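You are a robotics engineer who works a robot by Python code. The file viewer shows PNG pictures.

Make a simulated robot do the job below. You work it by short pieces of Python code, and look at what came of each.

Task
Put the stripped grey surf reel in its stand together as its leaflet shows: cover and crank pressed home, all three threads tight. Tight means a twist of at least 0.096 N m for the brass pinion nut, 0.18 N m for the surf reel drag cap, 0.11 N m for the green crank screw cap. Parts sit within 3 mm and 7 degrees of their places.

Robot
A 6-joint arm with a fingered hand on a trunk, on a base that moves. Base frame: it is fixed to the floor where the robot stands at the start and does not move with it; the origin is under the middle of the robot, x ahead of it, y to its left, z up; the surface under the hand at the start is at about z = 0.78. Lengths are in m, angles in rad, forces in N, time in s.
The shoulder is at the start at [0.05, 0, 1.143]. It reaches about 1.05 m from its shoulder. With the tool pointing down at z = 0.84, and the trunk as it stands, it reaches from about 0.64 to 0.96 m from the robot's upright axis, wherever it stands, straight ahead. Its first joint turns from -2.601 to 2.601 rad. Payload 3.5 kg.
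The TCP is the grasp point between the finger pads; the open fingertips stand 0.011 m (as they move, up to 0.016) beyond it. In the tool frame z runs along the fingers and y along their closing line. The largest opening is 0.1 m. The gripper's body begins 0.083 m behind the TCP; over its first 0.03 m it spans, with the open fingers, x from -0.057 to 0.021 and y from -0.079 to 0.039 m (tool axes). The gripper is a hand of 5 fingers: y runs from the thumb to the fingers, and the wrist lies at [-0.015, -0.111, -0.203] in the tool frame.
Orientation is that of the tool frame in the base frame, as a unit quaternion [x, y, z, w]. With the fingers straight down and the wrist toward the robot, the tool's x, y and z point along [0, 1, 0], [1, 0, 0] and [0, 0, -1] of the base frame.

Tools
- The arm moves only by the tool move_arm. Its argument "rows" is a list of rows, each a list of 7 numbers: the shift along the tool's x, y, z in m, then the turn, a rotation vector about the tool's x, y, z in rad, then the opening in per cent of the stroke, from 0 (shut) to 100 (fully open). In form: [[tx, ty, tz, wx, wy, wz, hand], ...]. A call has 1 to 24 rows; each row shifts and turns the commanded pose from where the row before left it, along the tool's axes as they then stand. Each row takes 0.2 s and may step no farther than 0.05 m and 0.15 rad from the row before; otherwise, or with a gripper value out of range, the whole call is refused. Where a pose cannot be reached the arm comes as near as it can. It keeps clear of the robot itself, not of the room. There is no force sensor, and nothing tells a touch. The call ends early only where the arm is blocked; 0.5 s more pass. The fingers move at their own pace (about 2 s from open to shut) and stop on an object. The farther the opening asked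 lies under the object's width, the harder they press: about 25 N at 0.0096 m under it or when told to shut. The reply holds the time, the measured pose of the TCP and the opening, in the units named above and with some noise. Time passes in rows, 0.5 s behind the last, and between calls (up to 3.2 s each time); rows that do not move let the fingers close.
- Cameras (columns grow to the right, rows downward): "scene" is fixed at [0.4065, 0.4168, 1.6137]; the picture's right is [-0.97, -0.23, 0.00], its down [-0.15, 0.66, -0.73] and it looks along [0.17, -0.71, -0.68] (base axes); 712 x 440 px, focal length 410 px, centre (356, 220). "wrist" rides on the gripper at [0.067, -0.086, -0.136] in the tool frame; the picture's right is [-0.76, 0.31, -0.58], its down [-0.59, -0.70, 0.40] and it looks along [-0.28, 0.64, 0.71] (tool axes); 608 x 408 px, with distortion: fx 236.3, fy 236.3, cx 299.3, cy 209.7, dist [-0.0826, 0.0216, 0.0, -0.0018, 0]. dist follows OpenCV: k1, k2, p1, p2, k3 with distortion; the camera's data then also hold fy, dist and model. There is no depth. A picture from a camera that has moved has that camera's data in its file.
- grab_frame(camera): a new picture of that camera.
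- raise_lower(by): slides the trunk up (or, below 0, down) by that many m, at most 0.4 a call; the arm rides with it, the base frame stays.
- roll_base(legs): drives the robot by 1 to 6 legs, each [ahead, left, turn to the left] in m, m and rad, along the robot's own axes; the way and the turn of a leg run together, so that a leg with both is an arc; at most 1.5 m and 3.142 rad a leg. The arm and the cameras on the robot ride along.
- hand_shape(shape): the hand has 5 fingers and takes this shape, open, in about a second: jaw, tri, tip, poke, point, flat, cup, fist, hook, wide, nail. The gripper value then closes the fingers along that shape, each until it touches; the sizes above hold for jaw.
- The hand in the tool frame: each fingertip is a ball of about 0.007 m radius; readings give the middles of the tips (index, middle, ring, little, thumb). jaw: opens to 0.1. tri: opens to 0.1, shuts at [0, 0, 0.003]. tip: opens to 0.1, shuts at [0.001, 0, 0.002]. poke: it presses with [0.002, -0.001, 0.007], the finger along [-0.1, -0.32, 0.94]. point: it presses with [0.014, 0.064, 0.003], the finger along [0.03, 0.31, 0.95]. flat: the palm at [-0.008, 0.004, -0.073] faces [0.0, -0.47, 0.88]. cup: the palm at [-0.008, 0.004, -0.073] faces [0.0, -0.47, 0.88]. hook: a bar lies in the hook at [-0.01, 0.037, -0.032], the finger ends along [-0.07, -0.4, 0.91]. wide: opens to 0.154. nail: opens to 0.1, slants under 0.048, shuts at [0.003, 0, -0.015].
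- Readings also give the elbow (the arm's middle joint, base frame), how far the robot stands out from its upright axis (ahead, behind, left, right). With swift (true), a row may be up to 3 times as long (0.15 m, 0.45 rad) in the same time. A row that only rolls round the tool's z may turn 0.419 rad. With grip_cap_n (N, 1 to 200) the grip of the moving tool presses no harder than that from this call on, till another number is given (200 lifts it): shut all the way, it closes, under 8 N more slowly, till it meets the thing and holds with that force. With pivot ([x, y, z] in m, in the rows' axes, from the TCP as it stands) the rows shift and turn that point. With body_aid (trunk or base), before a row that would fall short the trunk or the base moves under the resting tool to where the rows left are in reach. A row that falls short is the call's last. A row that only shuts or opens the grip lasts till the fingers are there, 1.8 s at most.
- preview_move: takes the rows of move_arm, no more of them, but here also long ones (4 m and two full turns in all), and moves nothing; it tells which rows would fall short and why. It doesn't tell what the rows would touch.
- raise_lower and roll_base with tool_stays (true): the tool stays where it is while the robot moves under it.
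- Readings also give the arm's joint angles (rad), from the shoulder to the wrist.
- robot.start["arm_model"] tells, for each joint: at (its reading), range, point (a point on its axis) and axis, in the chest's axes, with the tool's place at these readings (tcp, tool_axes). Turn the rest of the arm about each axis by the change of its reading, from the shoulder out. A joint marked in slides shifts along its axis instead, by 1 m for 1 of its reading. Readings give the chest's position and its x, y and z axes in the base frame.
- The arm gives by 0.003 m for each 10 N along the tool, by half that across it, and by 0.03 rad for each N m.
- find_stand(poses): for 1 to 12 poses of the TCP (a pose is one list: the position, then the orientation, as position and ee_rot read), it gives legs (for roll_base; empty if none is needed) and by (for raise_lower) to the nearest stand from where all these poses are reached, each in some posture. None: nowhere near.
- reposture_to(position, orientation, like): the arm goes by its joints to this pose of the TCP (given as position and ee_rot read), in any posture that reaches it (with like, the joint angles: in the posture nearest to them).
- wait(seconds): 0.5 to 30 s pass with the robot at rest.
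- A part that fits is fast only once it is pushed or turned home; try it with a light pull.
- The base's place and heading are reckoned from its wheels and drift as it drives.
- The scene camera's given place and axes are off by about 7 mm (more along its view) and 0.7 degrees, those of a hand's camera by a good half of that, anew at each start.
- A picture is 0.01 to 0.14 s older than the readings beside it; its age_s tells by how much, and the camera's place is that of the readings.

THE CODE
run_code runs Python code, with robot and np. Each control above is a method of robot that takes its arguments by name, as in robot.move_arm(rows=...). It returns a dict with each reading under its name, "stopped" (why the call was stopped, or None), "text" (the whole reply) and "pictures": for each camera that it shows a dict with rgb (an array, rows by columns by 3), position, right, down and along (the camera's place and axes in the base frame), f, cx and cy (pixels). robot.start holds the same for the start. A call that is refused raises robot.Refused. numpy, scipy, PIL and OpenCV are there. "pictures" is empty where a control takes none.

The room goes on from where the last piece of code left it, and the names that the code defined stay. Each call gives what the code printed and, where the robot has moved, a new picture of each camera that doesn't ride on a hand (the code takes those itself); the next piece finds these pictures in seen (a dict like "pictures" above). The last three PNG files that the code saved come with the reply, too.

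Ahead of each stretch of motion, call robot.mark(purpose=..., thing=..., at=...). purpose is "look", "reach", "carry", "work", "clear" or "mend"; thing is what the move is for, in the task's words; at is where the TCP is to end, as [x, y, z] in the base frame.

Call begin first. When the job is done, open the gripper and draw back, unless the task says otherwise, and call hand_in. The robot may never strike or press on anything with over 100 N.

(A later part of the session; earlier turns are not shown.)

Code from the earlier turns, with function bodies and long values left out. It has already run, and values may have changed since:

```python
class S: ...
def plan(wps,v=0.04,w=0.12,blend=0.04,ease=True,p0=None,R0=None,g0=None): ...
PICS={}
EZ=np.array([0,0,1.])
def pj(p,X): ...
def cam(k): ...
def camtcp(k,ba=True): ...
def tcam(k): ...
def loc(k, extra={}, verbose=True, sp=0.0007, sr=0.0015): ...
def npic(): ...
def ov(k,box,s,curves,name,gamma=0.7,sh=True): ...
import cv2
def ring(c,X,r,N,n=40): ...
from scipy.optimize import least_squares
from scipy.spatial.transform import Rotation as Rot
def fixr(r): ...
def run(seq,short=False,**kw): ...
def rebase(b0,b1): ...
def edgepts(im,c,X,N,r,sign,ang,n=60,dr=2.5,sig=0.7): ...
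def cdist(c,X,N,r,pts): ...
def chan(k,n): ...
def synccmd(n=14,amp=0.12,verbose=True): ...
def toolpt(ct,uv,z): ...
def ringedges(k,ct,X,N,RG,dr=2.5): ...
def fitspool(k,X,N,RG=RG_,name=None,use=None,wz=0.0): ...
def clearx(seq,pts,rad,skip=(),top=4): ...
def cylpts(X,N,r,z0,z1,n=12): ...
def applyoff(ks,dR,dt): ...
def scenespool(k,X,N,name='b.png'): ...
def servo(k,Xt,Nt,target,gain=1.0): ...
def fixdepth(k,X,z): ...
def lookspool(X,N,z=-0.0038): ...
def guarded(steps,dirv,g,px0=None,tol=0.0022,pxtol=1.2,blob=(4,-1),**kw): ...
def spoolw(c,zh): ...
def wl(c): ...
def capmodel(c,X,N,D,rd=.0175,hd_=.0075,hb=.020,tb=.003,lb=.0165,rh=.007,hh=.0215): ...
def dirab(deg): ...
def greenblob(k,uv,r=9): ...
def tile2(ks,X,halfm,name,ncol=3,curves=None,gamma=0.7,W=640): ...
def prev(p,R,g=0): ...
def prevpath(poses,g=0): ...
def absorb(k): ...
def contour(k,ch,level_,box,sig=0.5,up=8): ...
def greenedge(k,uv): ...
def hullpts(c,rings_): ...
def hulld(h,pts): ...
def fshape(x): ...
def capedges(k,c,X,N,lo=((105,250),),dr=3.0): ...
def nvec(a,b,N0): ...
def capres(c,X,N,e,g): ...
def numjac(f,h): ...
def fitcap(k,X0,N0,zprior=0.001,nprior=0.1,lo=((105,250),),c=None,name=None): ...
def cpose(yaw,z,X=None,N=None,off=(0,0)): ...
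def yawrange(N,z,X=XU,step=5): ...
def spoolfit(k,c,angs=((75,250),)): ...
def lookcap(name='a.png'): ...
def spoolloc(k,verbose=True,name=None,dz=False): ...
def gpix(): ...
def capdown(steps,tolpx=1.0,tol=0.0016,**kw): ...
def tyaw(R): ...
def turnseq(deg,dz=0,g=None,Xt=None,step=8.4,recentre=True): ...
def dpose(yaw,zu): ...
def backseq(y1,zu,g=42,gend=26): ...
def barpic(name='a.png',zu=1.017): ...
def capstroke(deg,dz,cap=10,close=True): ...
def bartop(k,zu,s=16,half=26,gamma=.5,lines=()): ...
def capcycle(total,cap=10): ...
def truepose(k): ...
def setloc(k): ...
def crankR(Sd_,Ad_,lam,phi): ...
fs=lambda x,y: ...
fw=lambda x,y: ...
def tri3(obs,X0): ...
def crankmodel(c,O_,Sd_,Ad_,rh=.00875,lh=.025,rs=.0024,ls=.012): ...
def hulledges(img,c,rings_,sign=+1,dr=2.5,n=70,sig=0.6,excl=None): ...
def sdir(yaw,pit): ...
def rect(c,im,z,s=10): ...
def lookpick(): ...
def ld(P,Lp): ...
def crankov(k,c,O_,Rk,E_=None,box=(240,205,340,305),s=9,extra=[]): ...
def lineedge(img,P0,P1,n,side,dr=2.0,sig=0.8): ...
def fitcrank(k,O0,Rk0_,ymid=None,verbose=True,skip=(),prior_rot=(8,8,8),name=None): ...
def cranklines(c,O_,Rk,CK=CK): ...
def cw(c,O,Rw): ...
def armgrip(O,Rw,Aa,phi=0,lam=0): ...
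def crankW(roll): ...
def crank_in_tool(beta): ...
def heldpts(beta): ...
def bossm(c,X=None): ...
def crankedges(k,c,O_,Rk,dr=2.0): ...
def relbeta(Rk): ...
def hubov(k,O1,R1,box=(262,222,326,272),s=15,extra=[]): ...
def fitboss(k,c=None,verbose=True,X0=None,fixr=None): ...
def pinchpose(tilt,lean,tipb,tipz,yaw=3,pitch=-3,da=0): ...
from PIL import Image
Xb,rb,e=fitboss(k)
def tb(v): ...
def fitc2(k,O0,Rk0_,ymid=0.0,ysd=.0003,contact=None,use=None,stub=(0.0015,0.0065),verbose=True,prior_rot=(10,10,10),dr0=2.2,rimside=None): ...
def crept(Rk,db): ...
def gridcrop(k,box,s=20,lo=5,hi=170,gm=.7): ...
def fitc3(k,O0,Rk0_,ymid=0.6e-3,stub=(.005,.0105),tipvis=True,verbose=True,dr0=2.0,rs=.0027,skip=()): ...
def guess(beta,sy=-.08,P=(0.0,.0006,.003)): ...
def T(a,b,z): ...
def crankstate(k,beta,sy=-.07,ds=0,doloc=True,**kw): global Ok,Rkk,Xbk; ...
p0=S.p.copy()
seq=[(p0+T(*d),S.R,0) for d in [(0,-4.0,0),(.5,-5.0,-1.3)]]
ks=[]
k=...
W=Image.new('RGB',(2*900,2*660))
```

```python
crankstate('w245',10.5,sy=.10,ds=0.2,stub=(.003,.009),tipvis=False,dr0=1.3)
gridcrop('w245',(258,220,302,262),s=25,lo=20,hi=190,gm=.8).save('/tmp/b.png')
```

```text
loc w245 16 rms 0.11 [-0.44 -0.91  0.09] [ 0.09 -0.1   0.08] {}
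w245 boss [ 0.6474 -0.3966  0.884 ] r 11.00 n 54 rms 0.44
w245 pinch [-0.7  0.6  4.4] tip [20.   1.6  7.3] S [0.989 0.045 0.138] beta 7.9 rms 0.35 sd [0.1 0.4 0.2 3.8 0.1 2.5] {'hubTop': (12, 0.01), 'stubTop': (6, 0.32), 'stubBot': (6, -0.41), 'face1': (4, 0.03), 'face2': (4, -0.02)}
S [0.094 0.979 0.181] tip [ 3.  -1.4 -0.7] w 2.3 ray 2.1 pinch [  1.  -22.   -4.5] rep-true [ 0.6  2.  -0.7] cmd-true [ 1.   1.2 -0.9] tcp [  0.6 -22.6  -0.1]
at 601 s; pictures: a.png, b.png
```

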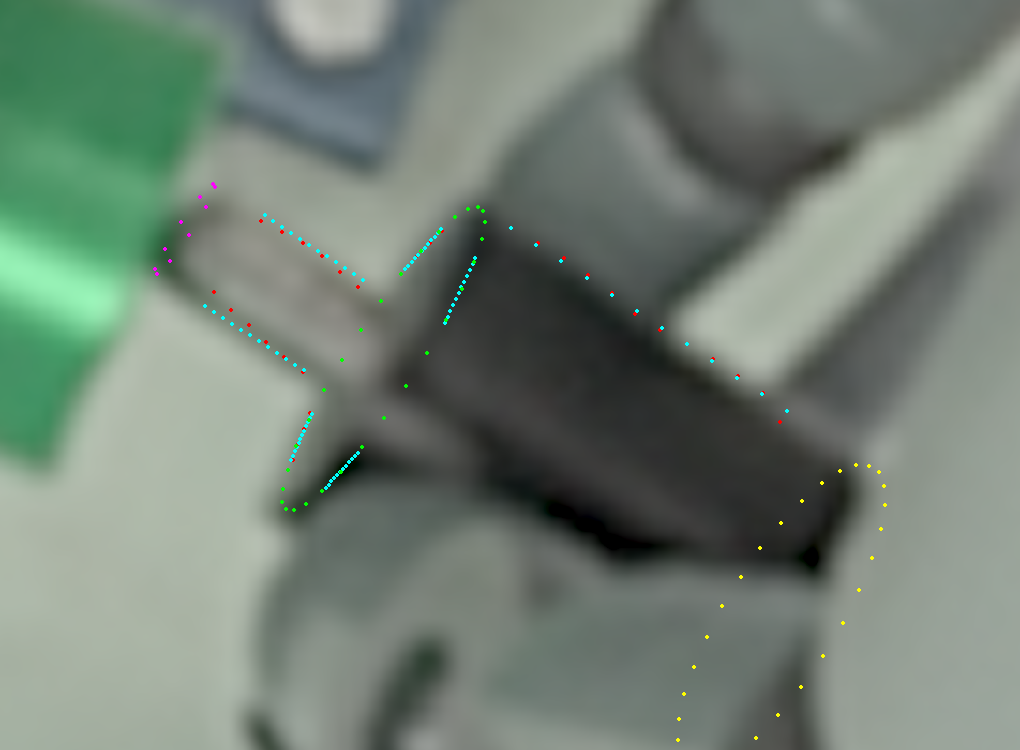

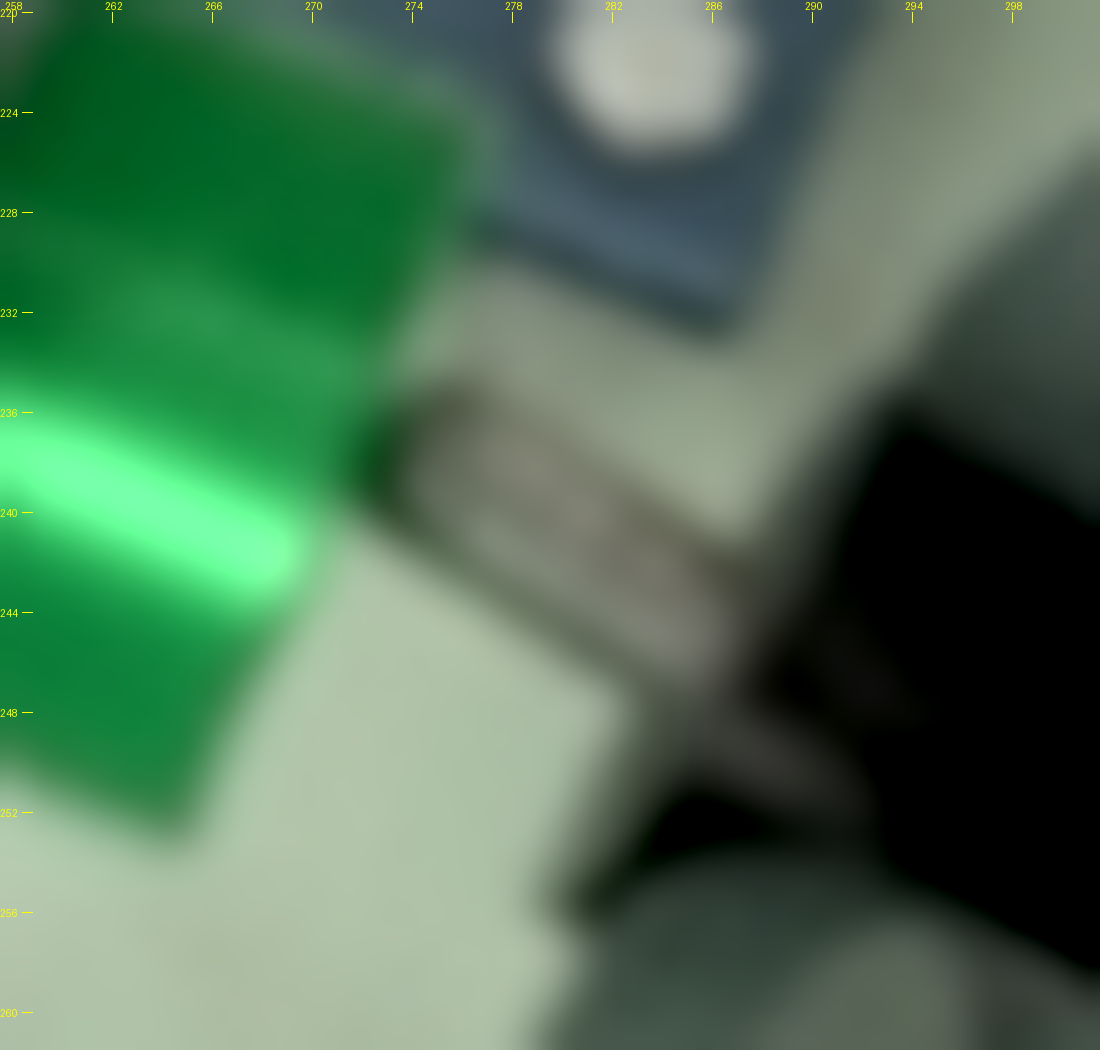

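```python
from scipy.ndimage import map_coordinates
def sedge(img,P0,P1,n,toward,dr=2.0,sig=.7):
    "edge where img falls when going along the normal that points to 'toward'"
    g=cv2.GaussianBlur(img.astype(np.float32),(0,0),sig); d=(P1-P0)/np.linalg.norm(P1-P0); nn=np.array([d[1],-d[0]]); nn*=np.sign(nn@toward); t=np.linspace(-dr-1,dr+1,81); out=[]
    u0,v0=int(min(P0[0],P1[0]))-10,int(min(P0[1],P1[1]))-10; sub=g[v0:int(max(P0[1],P1[1]))+11,u0:int(max(P0[0],P1[0]))+11]
    for a in np.linspace(0,1,n):
        p=P0+(P1-P0)*a; v=0
        for o in (-.6,0,.6):
            q=p+o*d+t[:,None]*nn-[u0,v0]; v=v+map_coordinates(sub,[q[:,1],q[:,0]],order=3)/3
        gr=-np.gradient(v); m=np.abs(t)<=dr; j=np.argmax(gr*m)
        if abs(t[j])<dr-.08 and gr[j]>0.05:
            w=np.clip(gr-0.7*gr[j],0,None)*(np.abs(t-t[j])<1.0); out.append(p+(w@t/w.sum())*nn)
    return np.array(out).reshape(-1,2)
def fitc4(k,O0,Rk0_,zc=.0027,stub=(.003,.0095),verbose=True,dr0=1.8,rs=.0026,skip=()):
    c=tcam(k); x=np.zeros(6); Pp=O0+0.016*Rk0_[:,1]; tp=PICS[k]['tips']; ym=(tp[0,1]+tp[4,1])/2-.0007
    im=np.clip(PICS[k]['rgb'],0,255).astype(np.float32); gl=im.mean(2); lg=np.log(gl+15)*80; gg=im[...,1]
    def pose(x):
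        Rk=Rk0_@Rot.from_rotvec(np.radians(x[3:])).as_matrix(); return Pp+Rk0_@x[:3]*1e-3-0.016*Rk[:,1],Rk
    def lines(O_,Rk):
        L=cranklines(c,O_,Rk); A_,S_,U_=Rk.T; sg=np.sign(np.cross(O_-c['position'],S_)@A_)
        for nm,s2 in (('stubTop',sg),('stubBot',-sg)):
            out=[]
            for t in stub:
                X=O_+(.025+t)*S_; e=np.cross(X-c['position'],S_); out.append(X+s2*rs*e/np.linalg.norm(e))
            L[nm]=pj(c,np.array(out))
        X=O_+.025*S_; v=X-c['position']; e=np.cross(v,S_); e*=sg/np.linalg.norm(e); n=np.cross(S_,e); n*=np.sign(n@v)
        rim=lambda a,f:X+a*e+f*np.sqrt(.009**2-a*a)*n
        L['face1']=pj(c,np.array([rim(.0072,1),rim(.0045,1)])); L['face2']=pj(c,np.array([rim(-.0045,1),rim(-.007,1)]))
        L['near1']=pj(c,np.array([rim(.0065,-1),rim(.003,-1)])); L['near2']=pj(c,np.array([rim(-.005,-1),rim(-.0068,-1)]))
        L['hubTop']=np.array([L['hubTop'][0]*.7+L['hubTop'][1]*.3,L['hubTop'][1]])
        for n_ in ('armIn','tip')+tuple(skip): L.pop(n_,None)
        return L
    rt=np.array([1.,.4]); dn=np.array([-.4,1.])
    sp={'hubTop':(12,gl,dn),'stubTop':(6,gg,dn),'stubBot':(6,gg,-dn),'face1':(4,gl,rt),'face2':(4,gl,rt),'near1':(4,lg,rt),'near2':(3,lg,rt)}
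    for it in range(4):
        O_,Rk=pose(x); L=lines(O_,Rk)
        E_={n:sedge(sp[n][1],l[0],l[1],sp[n][0],sp[n][2],(dr0 if it<2 else 1.2)) for n,l in L.items()}; E_={n:e for n,e in E_.items() if len(e)}
        def f(x):
            O_,Rk=pose(x); L=lines(O_,Rk); P_=O_+0.016*Rk[:,1]
            return np.r_[np.concatenate([ld(e,L[n])/0.25 for n,e in E_.items()]),(P_[1]-ym)/.0005,(P_[2]-zc)/.0002,x[:3]/4,x[3:]/np.array([10,.1,10])]
        s=least_squares(f,x,jac=numjac(f,np.array([.05]*3+[.2]*3)),loss='soft_l1'); x=s.x
    O_,Rk=pose(x); tip=O_+.037*Rk[:,1]
    if verbose: print(k,'ym %.1f'%(ym*1e3),'pinch',np.round((O_+.016*Rk[:,1])*1e3,1),'tip',np.round(tip*1e3,1),'S',np.round(Rk[:,1],3),'beta %.1f'%relbeta(Rk),'rms',(s.fun[:-8].std()*.25).round(2),{n:(len(e),float(ld(e,lines(O_,Rk)[n]).mean().round(2))) for n,e in E_.items()})
    I=ov(k,(262,222,330,272),15,[np.vstack(list(E_.values())),np.vstack([np.linspace(l[0],l[1],12) for l in lines(O_,Rk).values()]),ring(c,O_+.025*Rk[:,1],.009,Rk[:,1],30),ring(c,tip,rs,Rk[:,1],10),ring(c,O_,.009,Rk[:,1],30)],None,gamma=.55)
    return O_,Rk,I
def crankstate(k,beta,sy=-.07,ds=0,y=.0006,doloc=True,**kw):
    global Xbk,Ok,Rkk
    if doloc: loc(k,sp=.002,sr=.003)
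    Xbk,rb,e=fitboss(k,X0=Xb,fixr=.011,verbose=False)
    O0,R0=guess(beta,sy,P=(0,y,.0027)); Ok,Rkk,I=fitc4(k,O0+ds*1e-3*R0[:,1],R0,**kw)
    p_,R_=camtcp(k); Ow=p_+R_@Ok; Rw=R_@Rkk; tip=tb(Ow+.037*Rw[:,1]-Xbk)*1e3
    v=tb(Xbk-cam(k)['position']); v[1]=0; v/=np.linalg.norm(v); w=np.array([-v[2],0,v[0]])
    print('   S',tb(Rw[:,1]).round(3),'tip',tip.round(1),'w %.1f ray %.1f'%(tip@w,tip@v),'pinch',(tb(Ow+.016*Rw[:,1]-Xbk)*1e3).round(1),'rep-true',(tb(PICS[k]['tcp']-p_)*1e3).round(1),'cmd-true',(tb(PICS[k]['cp']-p_)*1e3).round(1),'tcp',(tb(p_-Xbk)*1e3).round(1))
    I.save('/tmp/a.png')
crankstate('w239',13.5,-.04,.3,doloc=False)
crankstate('w240',13.5,-.04,-1.2,doloc=False)
crankstate('w241',12,.05,.3,doloc=False)
crankstate('w245',11,.08,.3,y=-.0006,doloc=False)
```

```text
w239 ym 0.9 pinch [0.3 0.6 2.7] tip [20.7 -0.8  7.2] S [ 0.974 -0.065  0.217] beta 12.5 rms 0.31 {'hubTop': (12, -0.11), 'stubTop': (6, -0.2), 'stubBot': (6, 0.55), 'face1': (4, 0.21), 'face2': (4, -0.16), 'near1': (4, 0.05), 'near2': (3, -0.15)}
   S [-0.018  0.994  0.107] tip [-1.5 -0.7  1.5] w -0.6 ray -2.0 pinch [ -1.1 -21.6  -0.7] rep-true [1.2 1.9 0.1] cmd-true [ 1.5  1.6 -0.3] tcp [ -1.6 -22.7   1.7]
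w240 ym 0.4 pinch [-1.2  0.8  2.6] tip [19.2 -0.8  7.2] S [ 0.973 -0.074  0.219] beta 12.7 rms 0.36 {'hubTop': (12, -0.11), 'stubTop': (6, -0.13), 'stubBot': (6, 0.7), 'face1': (4, 0.11), 'face2': (4, -0.08), 'near1': (4, 0.15), 'near2': (2, -0.67)}
   S [-0.028  0.994  0.103] tip [-0.1 -0.4  0.7] w 0.2 ray -0.6 pinch [  0.5 -21.2  -1.5] rep-true [ 0.5  2.1 -0.3] cmd-true [ 1.6  4.3 -1.1] tcp [ -0.2 -20.8   1.4]
w241 ym 1.1 pinch [0.3 0.4 2.7] tip [20.7  1.8  7.4] S [0.972 0.066 0.224] beta 13.0 rms 0.34 {'hubTop': (12, -0.03), 'stubTop': (6, -0.25), 'stubBot': (6, 0.7), 'face1': (4, 0.11), 'face2': (4, 0.01), 'near1': (4, 0.05), 'near2': (3, -0.24)}
   S [0.11  0.99  0.092] tip [ 3.5 -0.6 -0.8] w 2.7 ray 2.4 pinch [  1.2 -21.3  -2.8] rep-true [ 0.7  1.9 -0.6] cmd-true [ 0.8  1.  -0.8] tcp [  0.9 -22.5  -0.3]
w245 ym -0.7 pinch [ 0.5 -0.7  2.6] tip [21.  1.  7.] S [0.974 0.081 0.209] beta 12.1 rms 0.31 {'hubTop': (12, -0.04), 'stubTop': (6, -0.3), 'stubBot': (6, 0.63), 'face1': (4, 0.09), 'face2': (4, -0.01), 'near1': (4, -0.03), 'near2': (3, -0.03)}
   S [0.127 0.986 0.107] tip [ 2.6 -0.6 -0.2] w 2.2 ray 1.4 pinch [ -0.1 -21.3  -2.4] rep-true [ 0.6  2.  -0.7] cmd-true [ 1.   1.2 -0.9] tcp [  0.6 -22.6  -0.1]
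at 601 s; pictures: a.png
```

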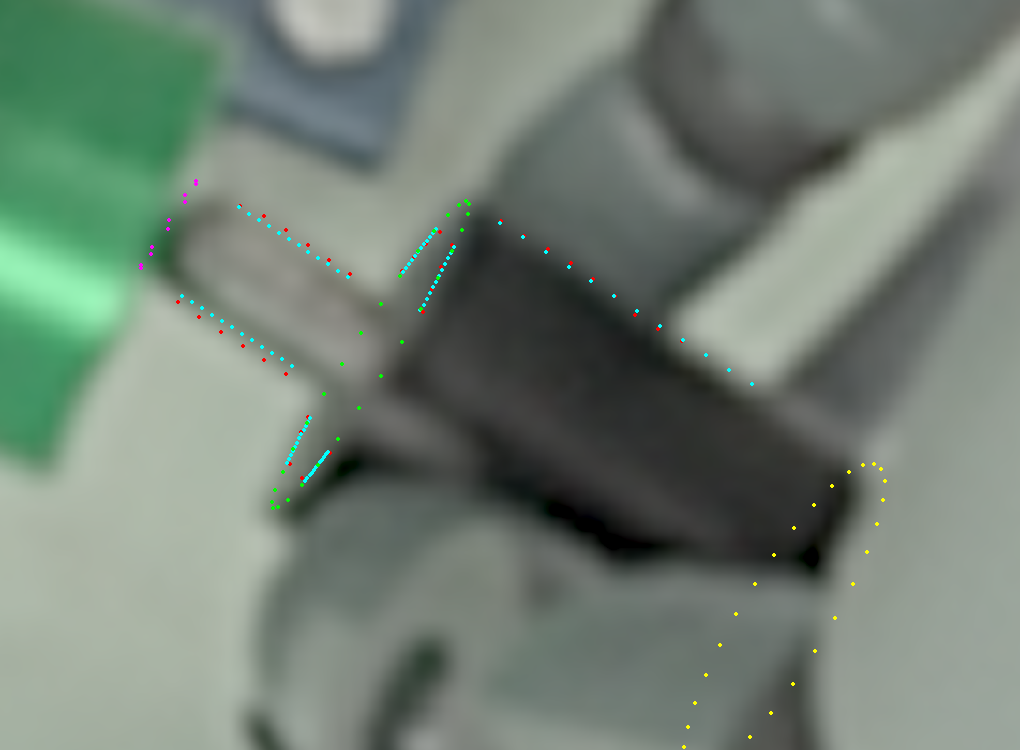

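```python
k='w245'; p_,R_=camtcp(k); tipw=p_+R_@(Ok+.037*Rkk[:,1])
dR=Rot.from_rotvec(np.radians(4)*EZ).as_matrix()
tipc=S.p+(tipw-p_)
pn=tipc+dR@(S.p-tipc)+T(-2.3,-.5,-.6)
seq=plan([(pn,dR@S.R,0,.01)],w=.045,ease=False); print(len(seq))
r=run(seq)
k=npic(); crankstate(k,12,.06,.3,y=-.0003)
gridcrop(k,(258,220,302,262),s=25,lo=20,hi=190,gm=.8).save('/tmp/b.png')
```

```text
2
t 601.7 pos [ 0.5265 -0.562   0.8849] err mm [-1.3  1.   2.5] rot err [-0.06  0.02 -0.12] w 0.0135 q [0.033, 1.325, 0.0, 0.047, 0.239, -0.689, 0.155] stop None
w246 tips [0.0008, 0.0146, 0.0026] [0.0015, -0.0146, 0.0031]
loc w246 15 rms 0.09 [-1.39 -0.64  0.37] [ 0.   -0.06  0.04] {}
w246 ym -0.7 pinch [ 0.5 -0.8  2.6] tip [21.1  0.2  6.4] S [0.982 0.047 0.181] beta 10.4 rms 0.29 {'hubTop': (12, -0.06), 'stubTop': (6, -0.28), 'stubBot': (6, 0.57), 'face1': (4, 0.11), 'face2': (4, -0.07), 'near1': (4, 0.08), 'near2': (3, -0.22)}
   S [0.03  0.99  0.136] tip [-0.3 -1.8 -0.7] w -0.6 ray 0.5 pinch [ -0.9 -22.6  -3.6] rep-true [-0.8  1.9  2.1] cmd-true [ 0.7  1.2 -0.4] tcp [  0.  -23.9  -1.2]
at 602 s; pictures: scene, a.png, b.png
```

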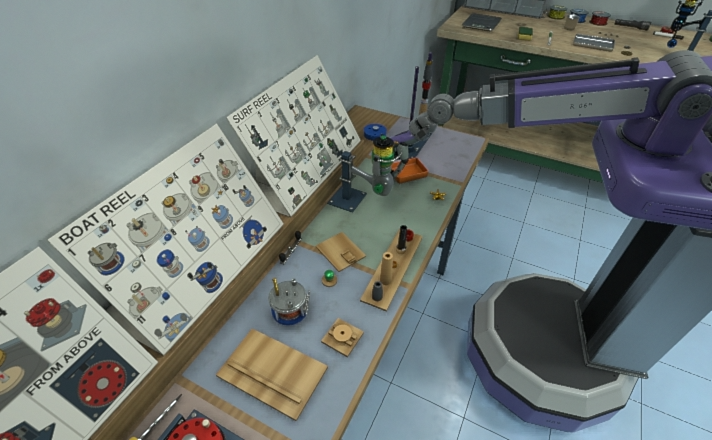

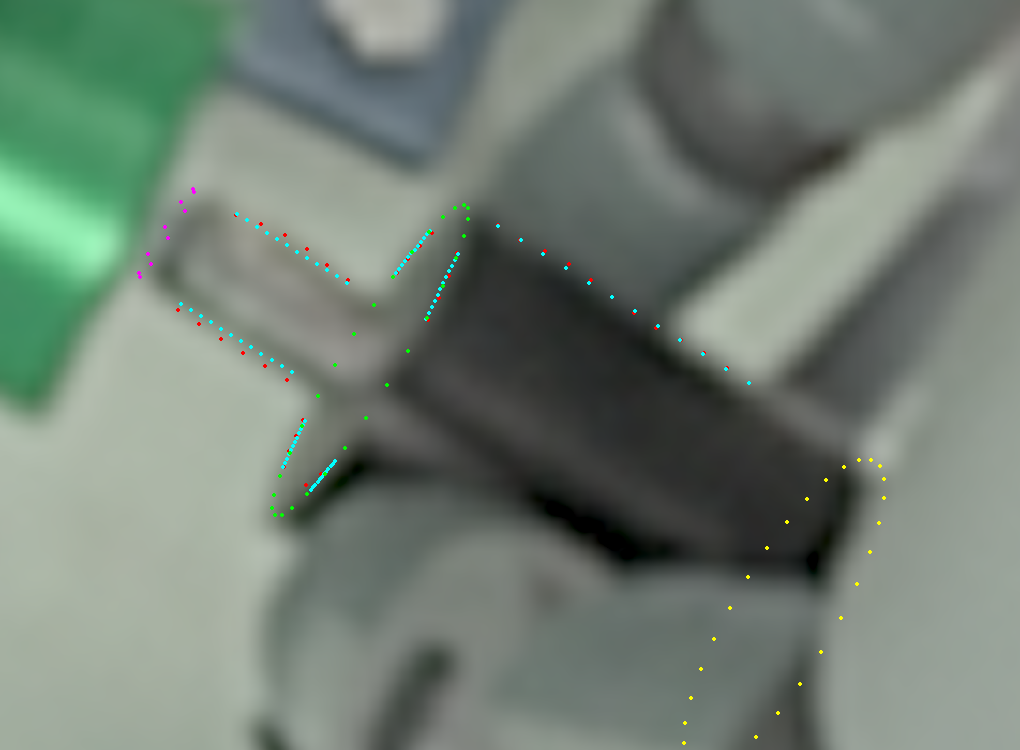

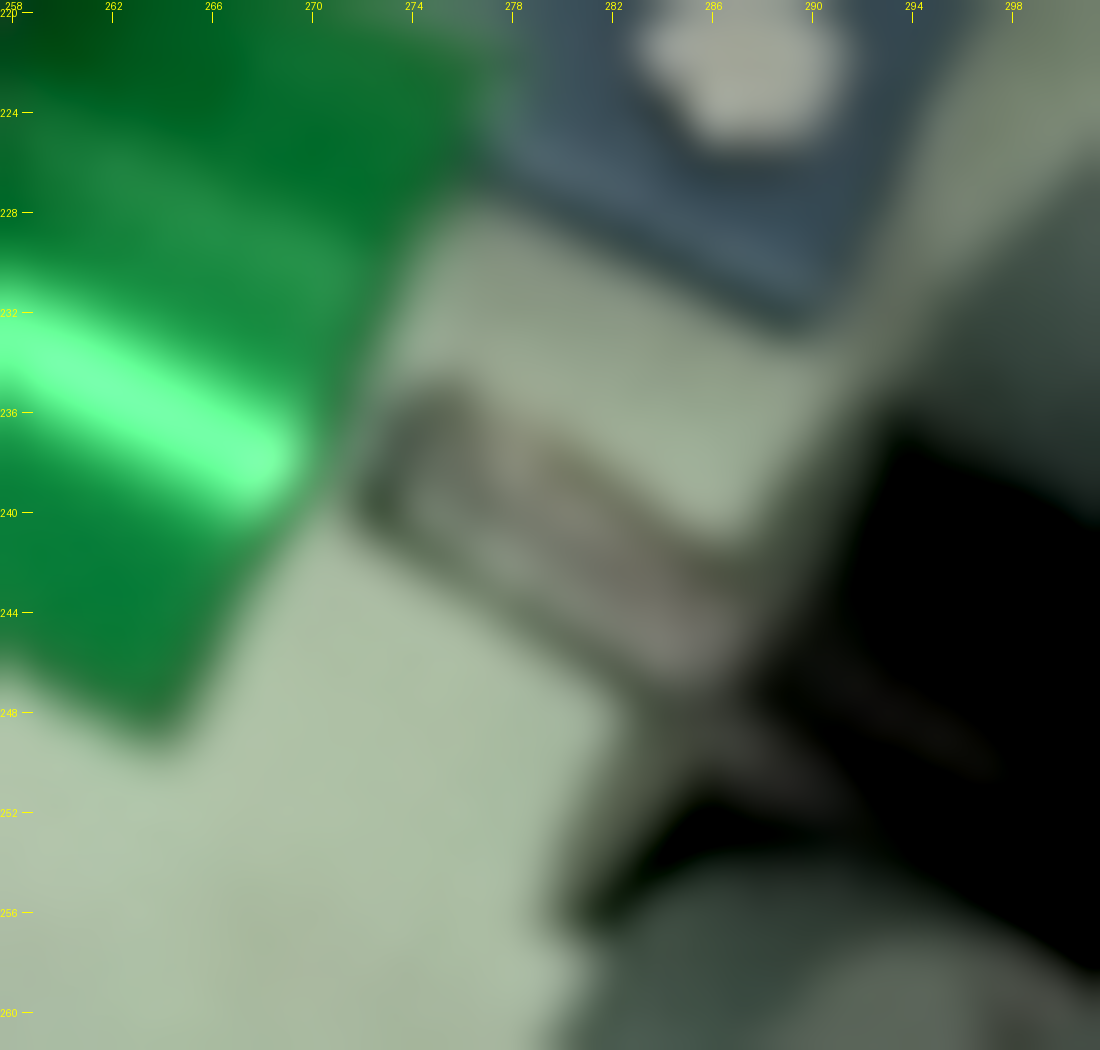

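```python
p0=S.p.copy()
seq=[(p0+T(*d),S.R,0) for d in [(.8,.6,-.3),(.8,2.5,-.3),(.8,5.0,0)]]
r=run(seq)
k=npic(); crankstate(k,10.5,.04,0,y=-.0006,stub=(.002,.006))
gridcrop(k,(258,220,308,262),s=25,lo=20,hi=190,gm=.8).save('/tmp/b.png')
```

```text
t 602.8 pos [ 0.5294 -0.5598  0.881 ] err mm [-0.4 -1.4 -1.4] rot err [-0.23  0.02 -0.03] w 0.0143 q [0.024, 1.325, 0.0, 0.047, 0.229, -0.688, 0.169] stop None
w247 tips [0.0005, 0.0149, 0.003] [-0.0025, -0.0126, 0.0022]
loc w247 15 rms 0.09 [-1.63 -1.2   0.39] [ 0.03 -0.    0.02] {}
w247 ym 0.5 pinch [-0.5  0.5  2.6] tip [18.9 -0.1 10.6] S [ 0.924 -0.028  0.382] beta 22.5 rms 0.39 {'hubTop': (12, -0.08), 'stubTop': (6, -0.2), 'stubBot': (6, 0.94), 'face1': (4, 0.09), 'face2': (4, -0.06), 'near1': (4, -0.0), 'near2': (3, 0.0)}
   S [-0.056  0.996 -0.071] tip [ 0.1  1.1 -5.9] w -2.8 ray 5.2 pinch [  1.2 -19.9  -4.4] rep-true [ 0.6  1.5 -1.2] cmd-true [0.7 3.  0.1] tcp [  0.9 -20.2  -1.8]
at 603 s; pictures: scene, a.png, b.png
```

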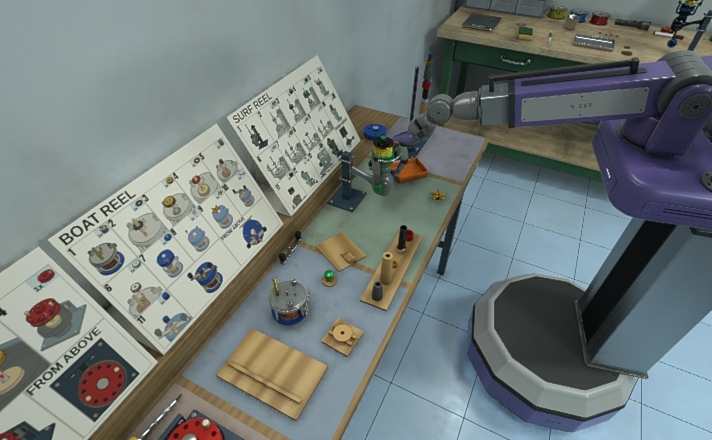

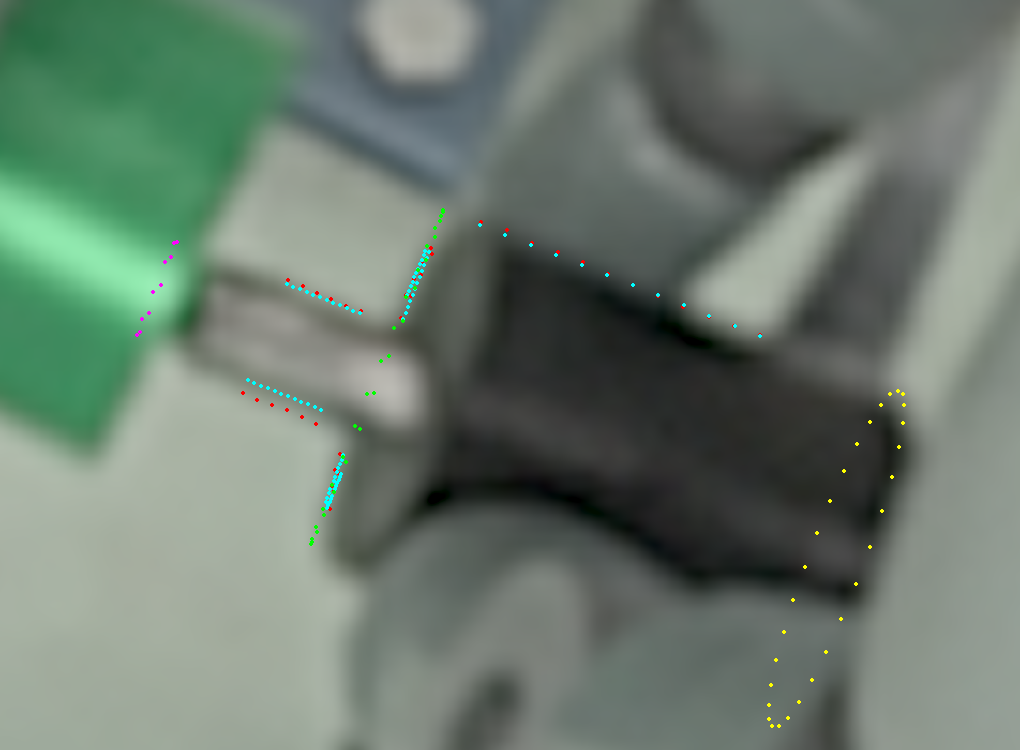

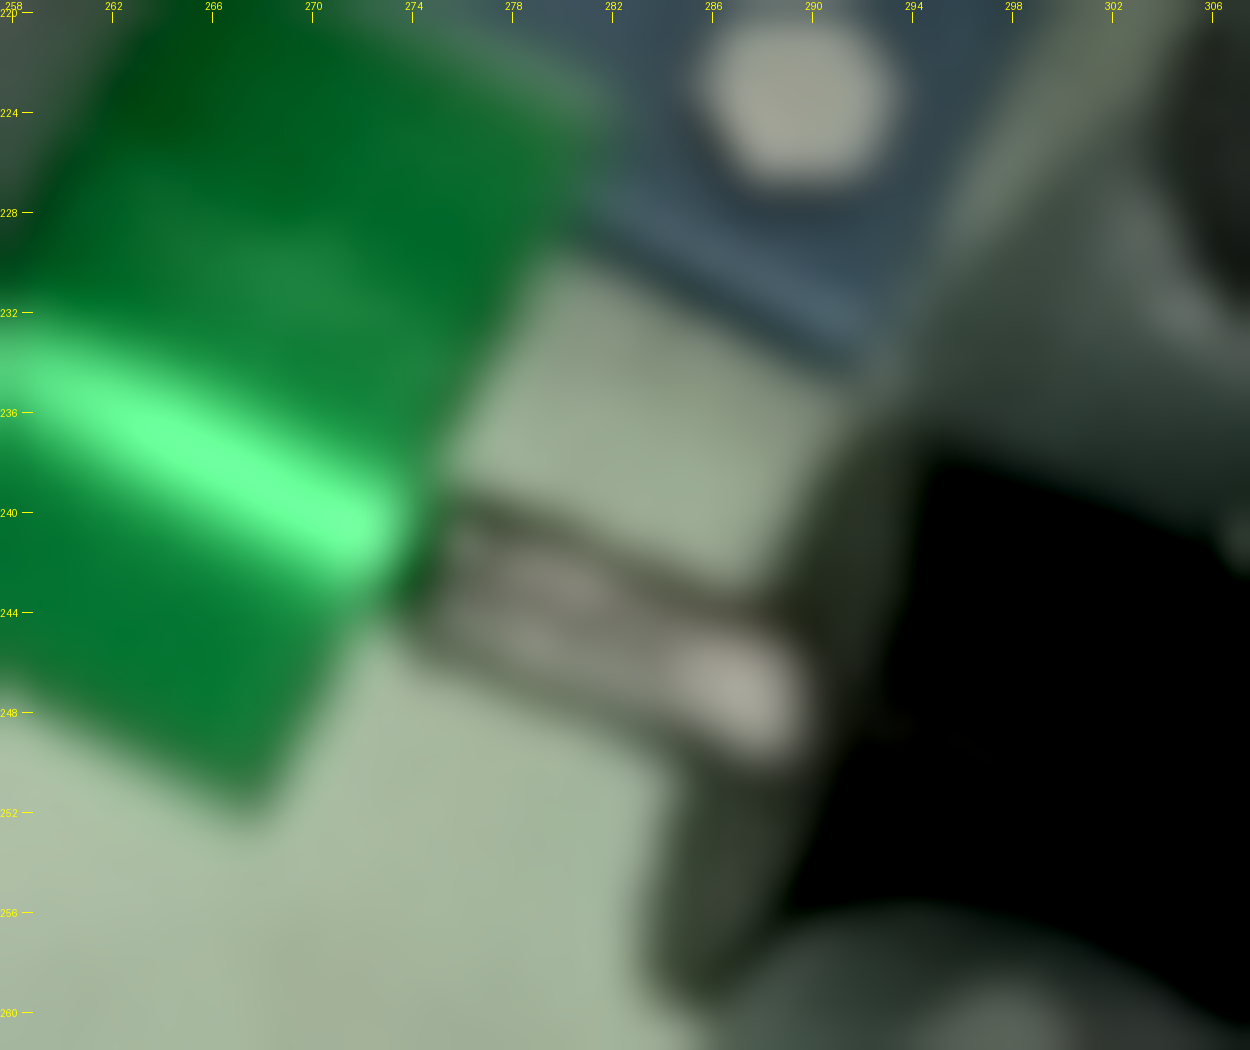

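```python
crankstate('w247',9,-.13,-1.3,y=.0006,doloc=False,stub=(.003,.009),dr0=1.4)
for b0 in (17,20,23):
    crankstate('w237',b0,.09,0,y=.001,doloc=False,stub=(.0015,.0065),dr0=1.0)
W=Image.new('RGB',(1800,900)); W.paste(gridcrop('w237',(272,226,308,262),s=25,lo=10,hi=170,gm=.6),(0,0)); W.paste(gridcrop('w245',(272,226,308,262),s=25,lo=10,hi=170,gm=.6),(900,0)); W.save('/tmp/b.png')
```

```text
w247 ym 0.5 pinch [-1.9  0.8  2.6] tip [18.5 -2.4  6.3] S [ 0.973 -0.152  0.177] beta 10.3 rms 0.38 {'hubTop': (12, -0.07), 'stubTop': (6, -0.14), 'stubBot': (6, 0.9), 'face1': (4, 0.1), 'face2': (4, -0.06), 'near1': (4, 0.16), 'near2': (3, -0.37)}
   S [-0.169  0.975  0.146] tip [-1.9 -0.7 -1.8] w -2.6 ray 0.6 pinch [  1.6 -21.2  -4.8] rep-true [ 0.6  1.5 -1.2] cmd-true [0.7 3.  0.1] tcp [  0.9 -20.2  -1.8]
w237 ym 1.0 pinch [0.4 0.6 2.7] tip [20.2  1.7  9.5] S [0.944 0.052 0.327] beta 19.1 rms 0.21 {'hubTop': (12, -0.04), 'stubTop': (6, -0.17), 'stubBot': (6, 0.42), 'face1': (4, 0.07), 'face2': (4, -0.06), 'near1': (4, 0.04), 'near2': (3, -0.06)}
   S [0.11  0.985 0.135] tip [ 3.4  3.8 -9.6] w -1.8 ray 10.0 pinch [  1.1 -16.9 -12.4] rep-true [1.4 0.3 0.1] cmd-true [0.1 1.3 0.4] tcp [  0.5 -18.5 -10.2]
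w237 ym 1.0 pinch [0.4 0.6 2.7] tip [20.2  1.7  9.5] S [0.944 0.052 0.327] beta 19.1 rms 0.21 {'hubTop': (12, -0.04), 'stubTop': (6, -0.17), 'stubBot': (6, 0.42), 'face1': (4, 0.07), 'face2': (4, -0.06), 'near1': (4, 0.04), 'near2': (3, -0.06)}
   S [0.11  0.985 0.135] tip [ 3.4  3.8 -9.6] w -1.8 ray 10.0 pinch [  1.1 -16.9 -12.4] rep-true [1.4 0.3 0.1] cmd-true [0.1 1.3 0.4] tcp [  0.5 -18.5 -10.2]
w237 ym 1.0 pinch [0.4 0.6 2.7] tip [20.2  1.7  9.6] S [0.944 0.052 0.327] beta 19.1 rms 0.21 {'hubTop': (12, -0.04), 'stubTop': (6, -0.17), 'stubBot': (6, 0.42), 'face1': (4, 0.07), 'face2': (4, -0.06), 'near1': (4, 0.05), 'near2': (3, -0.06)}
   S [0.11  0.985 0.135] tip [ 3.4  3.8 -9.6] w -1.8 ray 10.0 pinch [  1.1 -16.9 -12.4] rep-true [1.4 0.3 0.1] cmd-true [0.1 1.3 0.4] tcp [  0.5 -18.5 -10.2]
at 603 s; pictures: a.png, b.png
```

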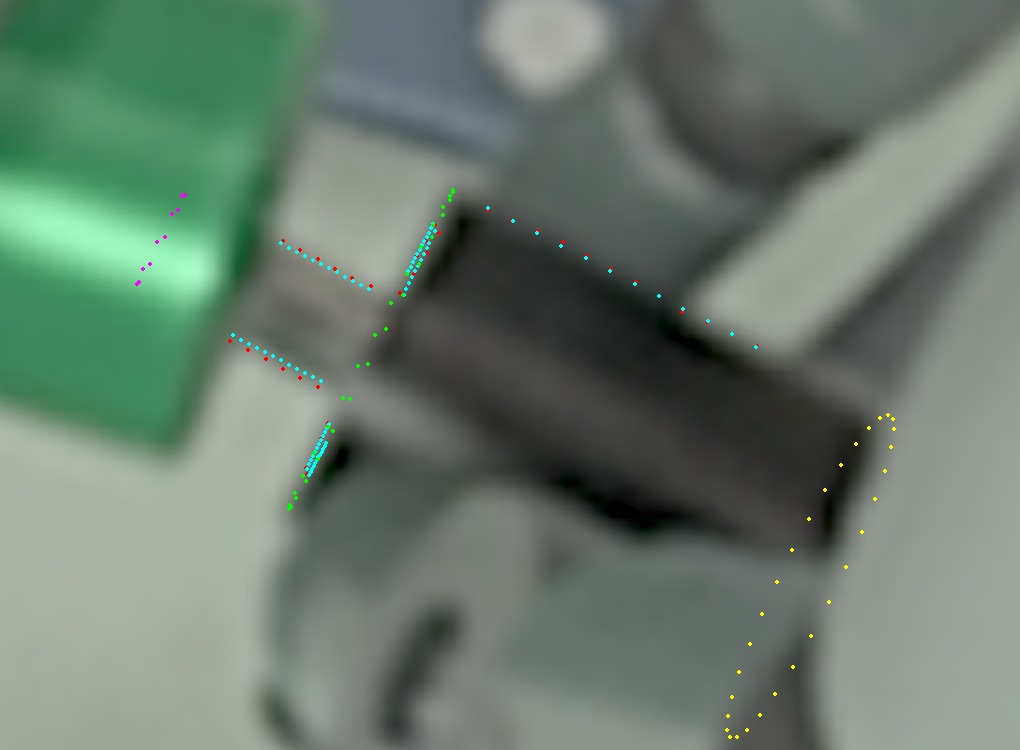

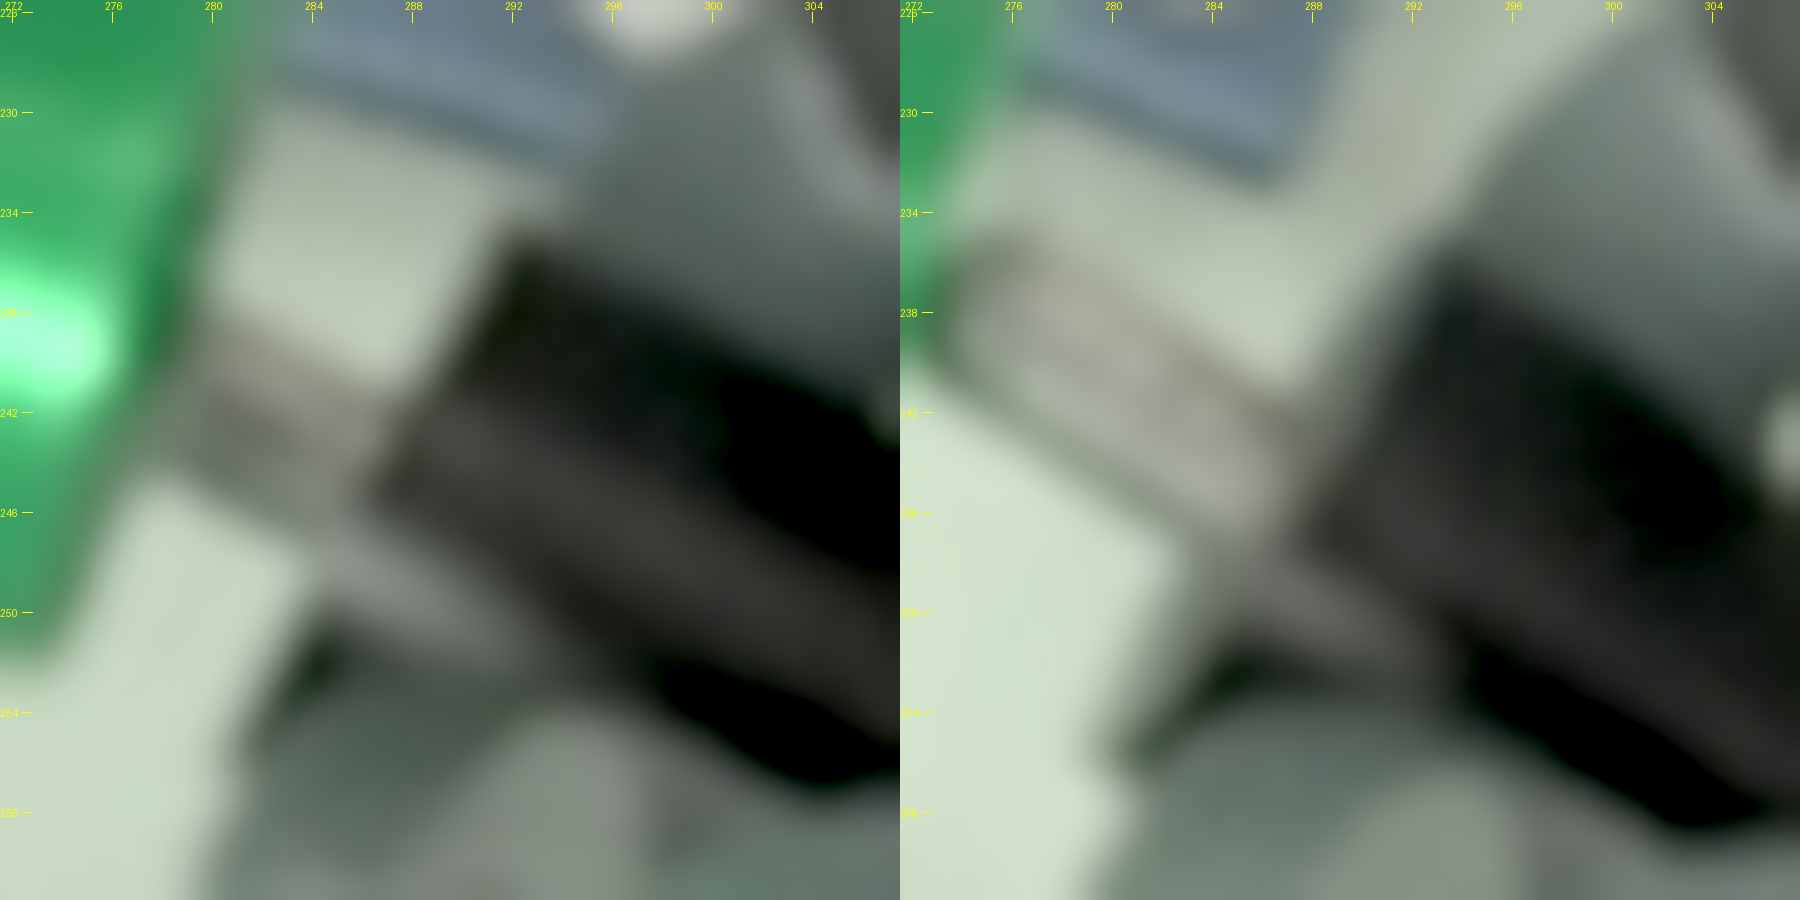

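```python
p0=S.p.copy()
# free-state tip expected at w≈-0.9 (minus state) ; aim w=0, ray=-2
seq=[(p0+T(*d),S.R,0) for d in [(0,-4.0,0),(-.6,-4.3,2.8)]]
r=run(seq)
k=npic()
def autostate(k,doloc=True,**kw):
    if doloc: loc(k,sp=.002,sr=.003)
    best=None; tp=PICS[k]['tips']; y=(tp[0,1]+tp[4,1])/2-.0007
    for sy in (-.13,-.05,.03,.1):
        for ds in (-1.5,0.2):
            for b0 in (8,12):
                O0,R0=guess(b0,sy,P=(0,y,.0027))
                try: O_,Rk,I=fitc4(k,O0+ds*1e-3*R0[:,1],R0,verbose=False,dr0=1.4,**kw)
                except Exception as e: continue
                if relbeta(Rk)<17.5: best=(best or [])+[(relbeta(Rk),Rk[1,1],(O_+.016*Rk[:,1])[0]*1e3)]
    B=np.array(best); m=np.median(B,0); print('cands',len(B),'median',m.round(2),'mad',np.median(abs(B-m),0).round(2))
    crankstate(k,m[0],m[1],m[2],y=y,doloc=False,dr0=1.3,**kw)
autostate(k)
gridcrop(k,(258,220,308,262),s=25,lo=20,hi=190,gm=.8).save('/tmp/b.png')
```

```text
t 603.8 pos [ 0.5264 -0.5624  0.8857] err mm [-1.8  0.   0.5] rot err [-0.23  0.05 -0.19] w 0.0126 q [0.031, 1.33, 0.0, 0.045, 0.237, -0.696, 0.159] stop None
w248 tips [0.0008, 0.0151, 0.0037] [0.0018, -0.013, 0.0023]
loc w248 15 rms 0.09 [-2.17 -1.6  -0.35] [ 0.08 -0.05 -0.05] {}
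cands 11 median [7.53 0.01 0.5 ] mad [0.01 0.   0.  ]
w248 ym 0.4 pinch [ 0.5 -0.4  2.7] tip [21.3 -0.2  5.4] S [0.991 0.008 0.131] beta 7.5 rms 0.36 {'hubTop': (12, -0.08), 'stubTop': (6, -0.12), 'stubBot': (6, 0.75), 'face1': (4, 0.11), 'face2': (4, -0.08), 'near1': (4, 0.15), 'near2': (3, -0.5)}
   S [-0.008  0.982  0.188] tip [-1.7 -1.8  3.6] w 0.2 ray -4.0 pinch [ -1.5 -22.4  -0.3] rep-true [ 0.2  1.3 -0.4] cmd-true [ 2.   1.7 -0.9] tcp [ -1.  -23.7   2.1]
at 604 s; pictures: scene, a.png, b.png
```

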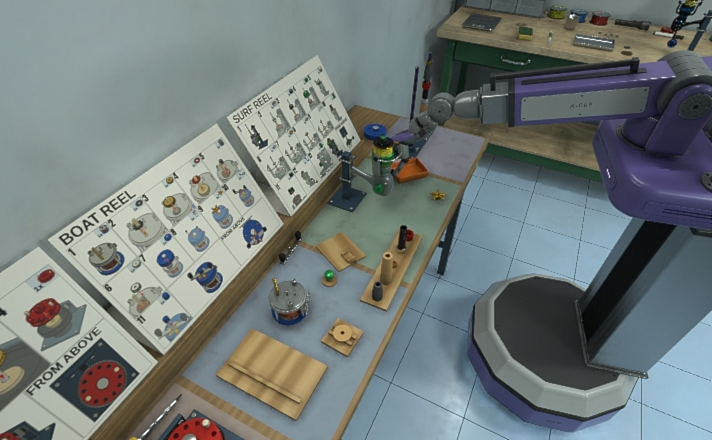

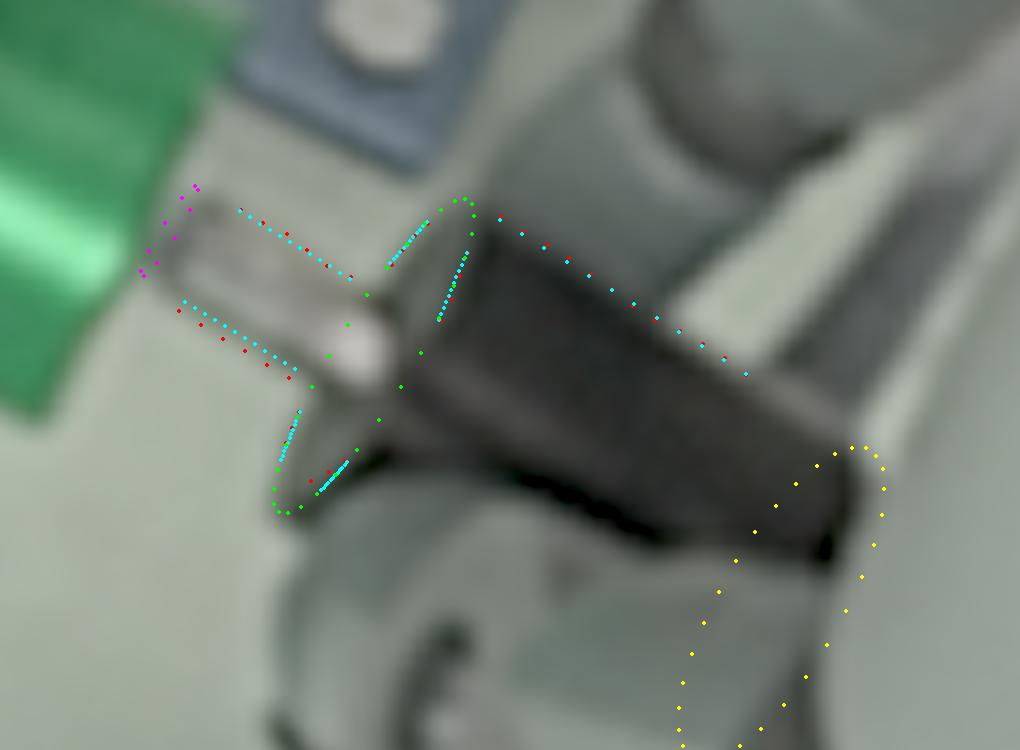

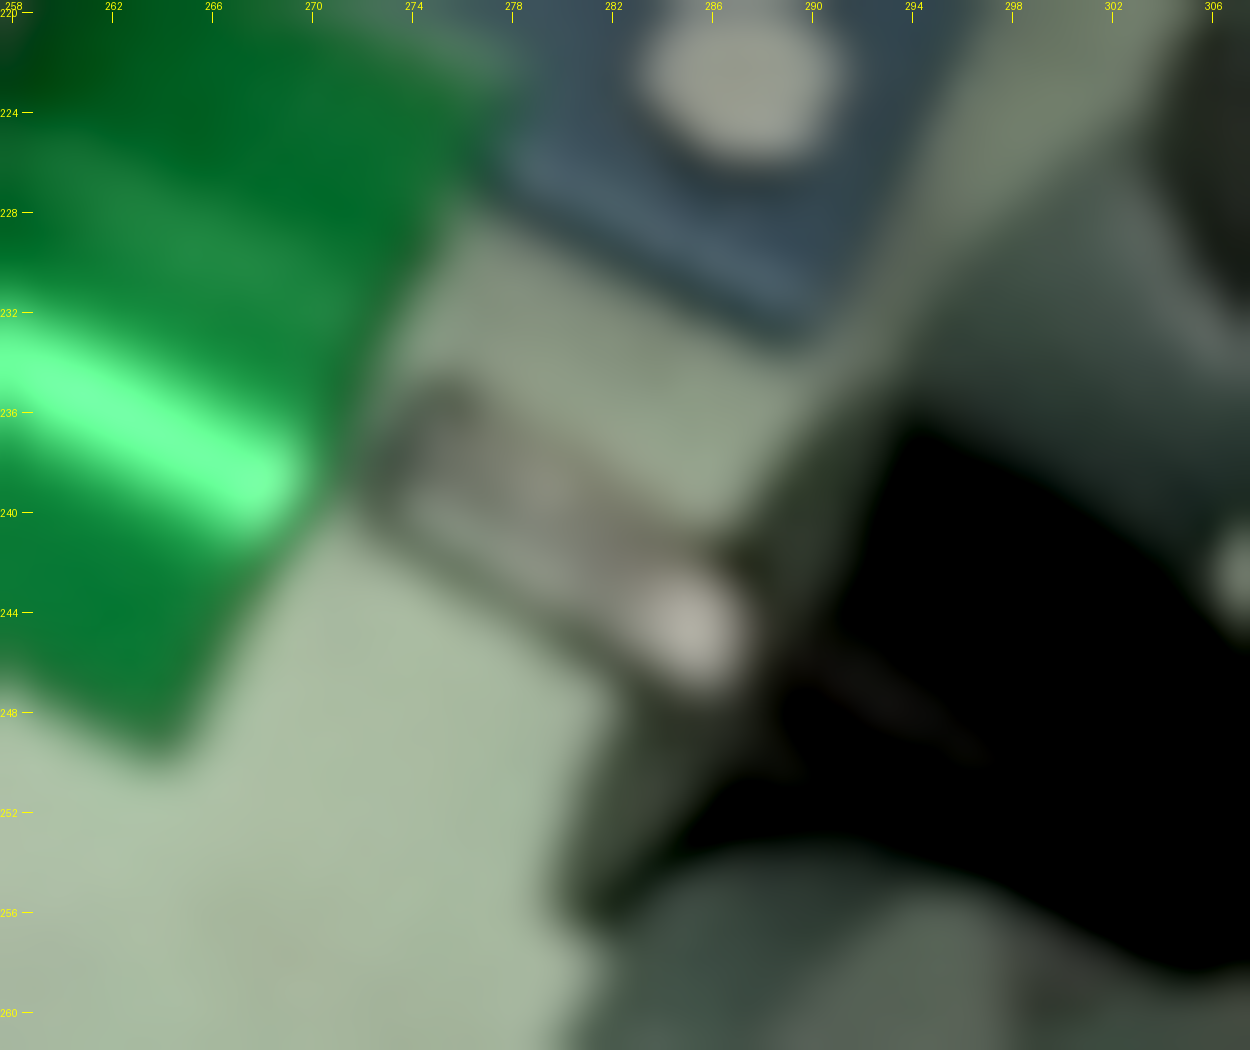

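```python
p0=S.p.copy()
seq=[(p0+T(*d),S.R,0) for d in [(0,1.7,0),(.3,2.5,-.6),(.8,2.9,-1.3),(1.2,3.2,-2.0),(1.6,3.6,-2.6)]]
r=run(seq)
k=npic(); autostate(k,stub=(.002,.008))
gridcrop(k,(258,220,308,262),s=25,lo=20,hi=190,gm=.8).save('/tmp/b.png')
```

```text
t 605.3 pos [ 0.5305 -0.5603  0.8848] err mm [-0.1 -1.   2.2] rot err [-0.08 -0.14 -0.15] w 0.0205 q [0.026, 1.328, 0.0, 0.049, 0.234, -0.691, 0.166] stop None
w249 tips [0.0008, 0.0151, 0.0037] [0.0004, -0.0129, 0.0024]
loc w249 15 rms 0.09 [-1.2  -1.55  0.85] [ 0.08 -0.08 -0.04] {}
cands 16 median [ 0.86 -0.07  0.17] mad [0.01 0.   0.  ]
w249 ym 0.4 pinch [ 0.2 -0.4  2.7] tip [21.1 -2.   3. ] S [ 0.997 -0.074  0.014] beta 0.8 rms 0.4 {'hubTop': (12, -0.06), 'stubTop': (5, -0.01), 'stubBot': (4, 0.75), 'face1': (4, 0.0), 'face2': (4, 0.01), 'near1': (4, 0.23), 'near2': (3, -0.66)}
   S [-0.084  0.949  0.305] tip [-1.2  1.1  3.6] w 0.6 ray -3.8 pinch [  0.5 -18.8  -2.8] rep-true [1.6 0.8 1.1] cmd-true [ 1.5  1.8 -1.1] tcp [  1.1 -19.8  -0.3]
at 605 s; pictures: scene, a.png, b.png
```

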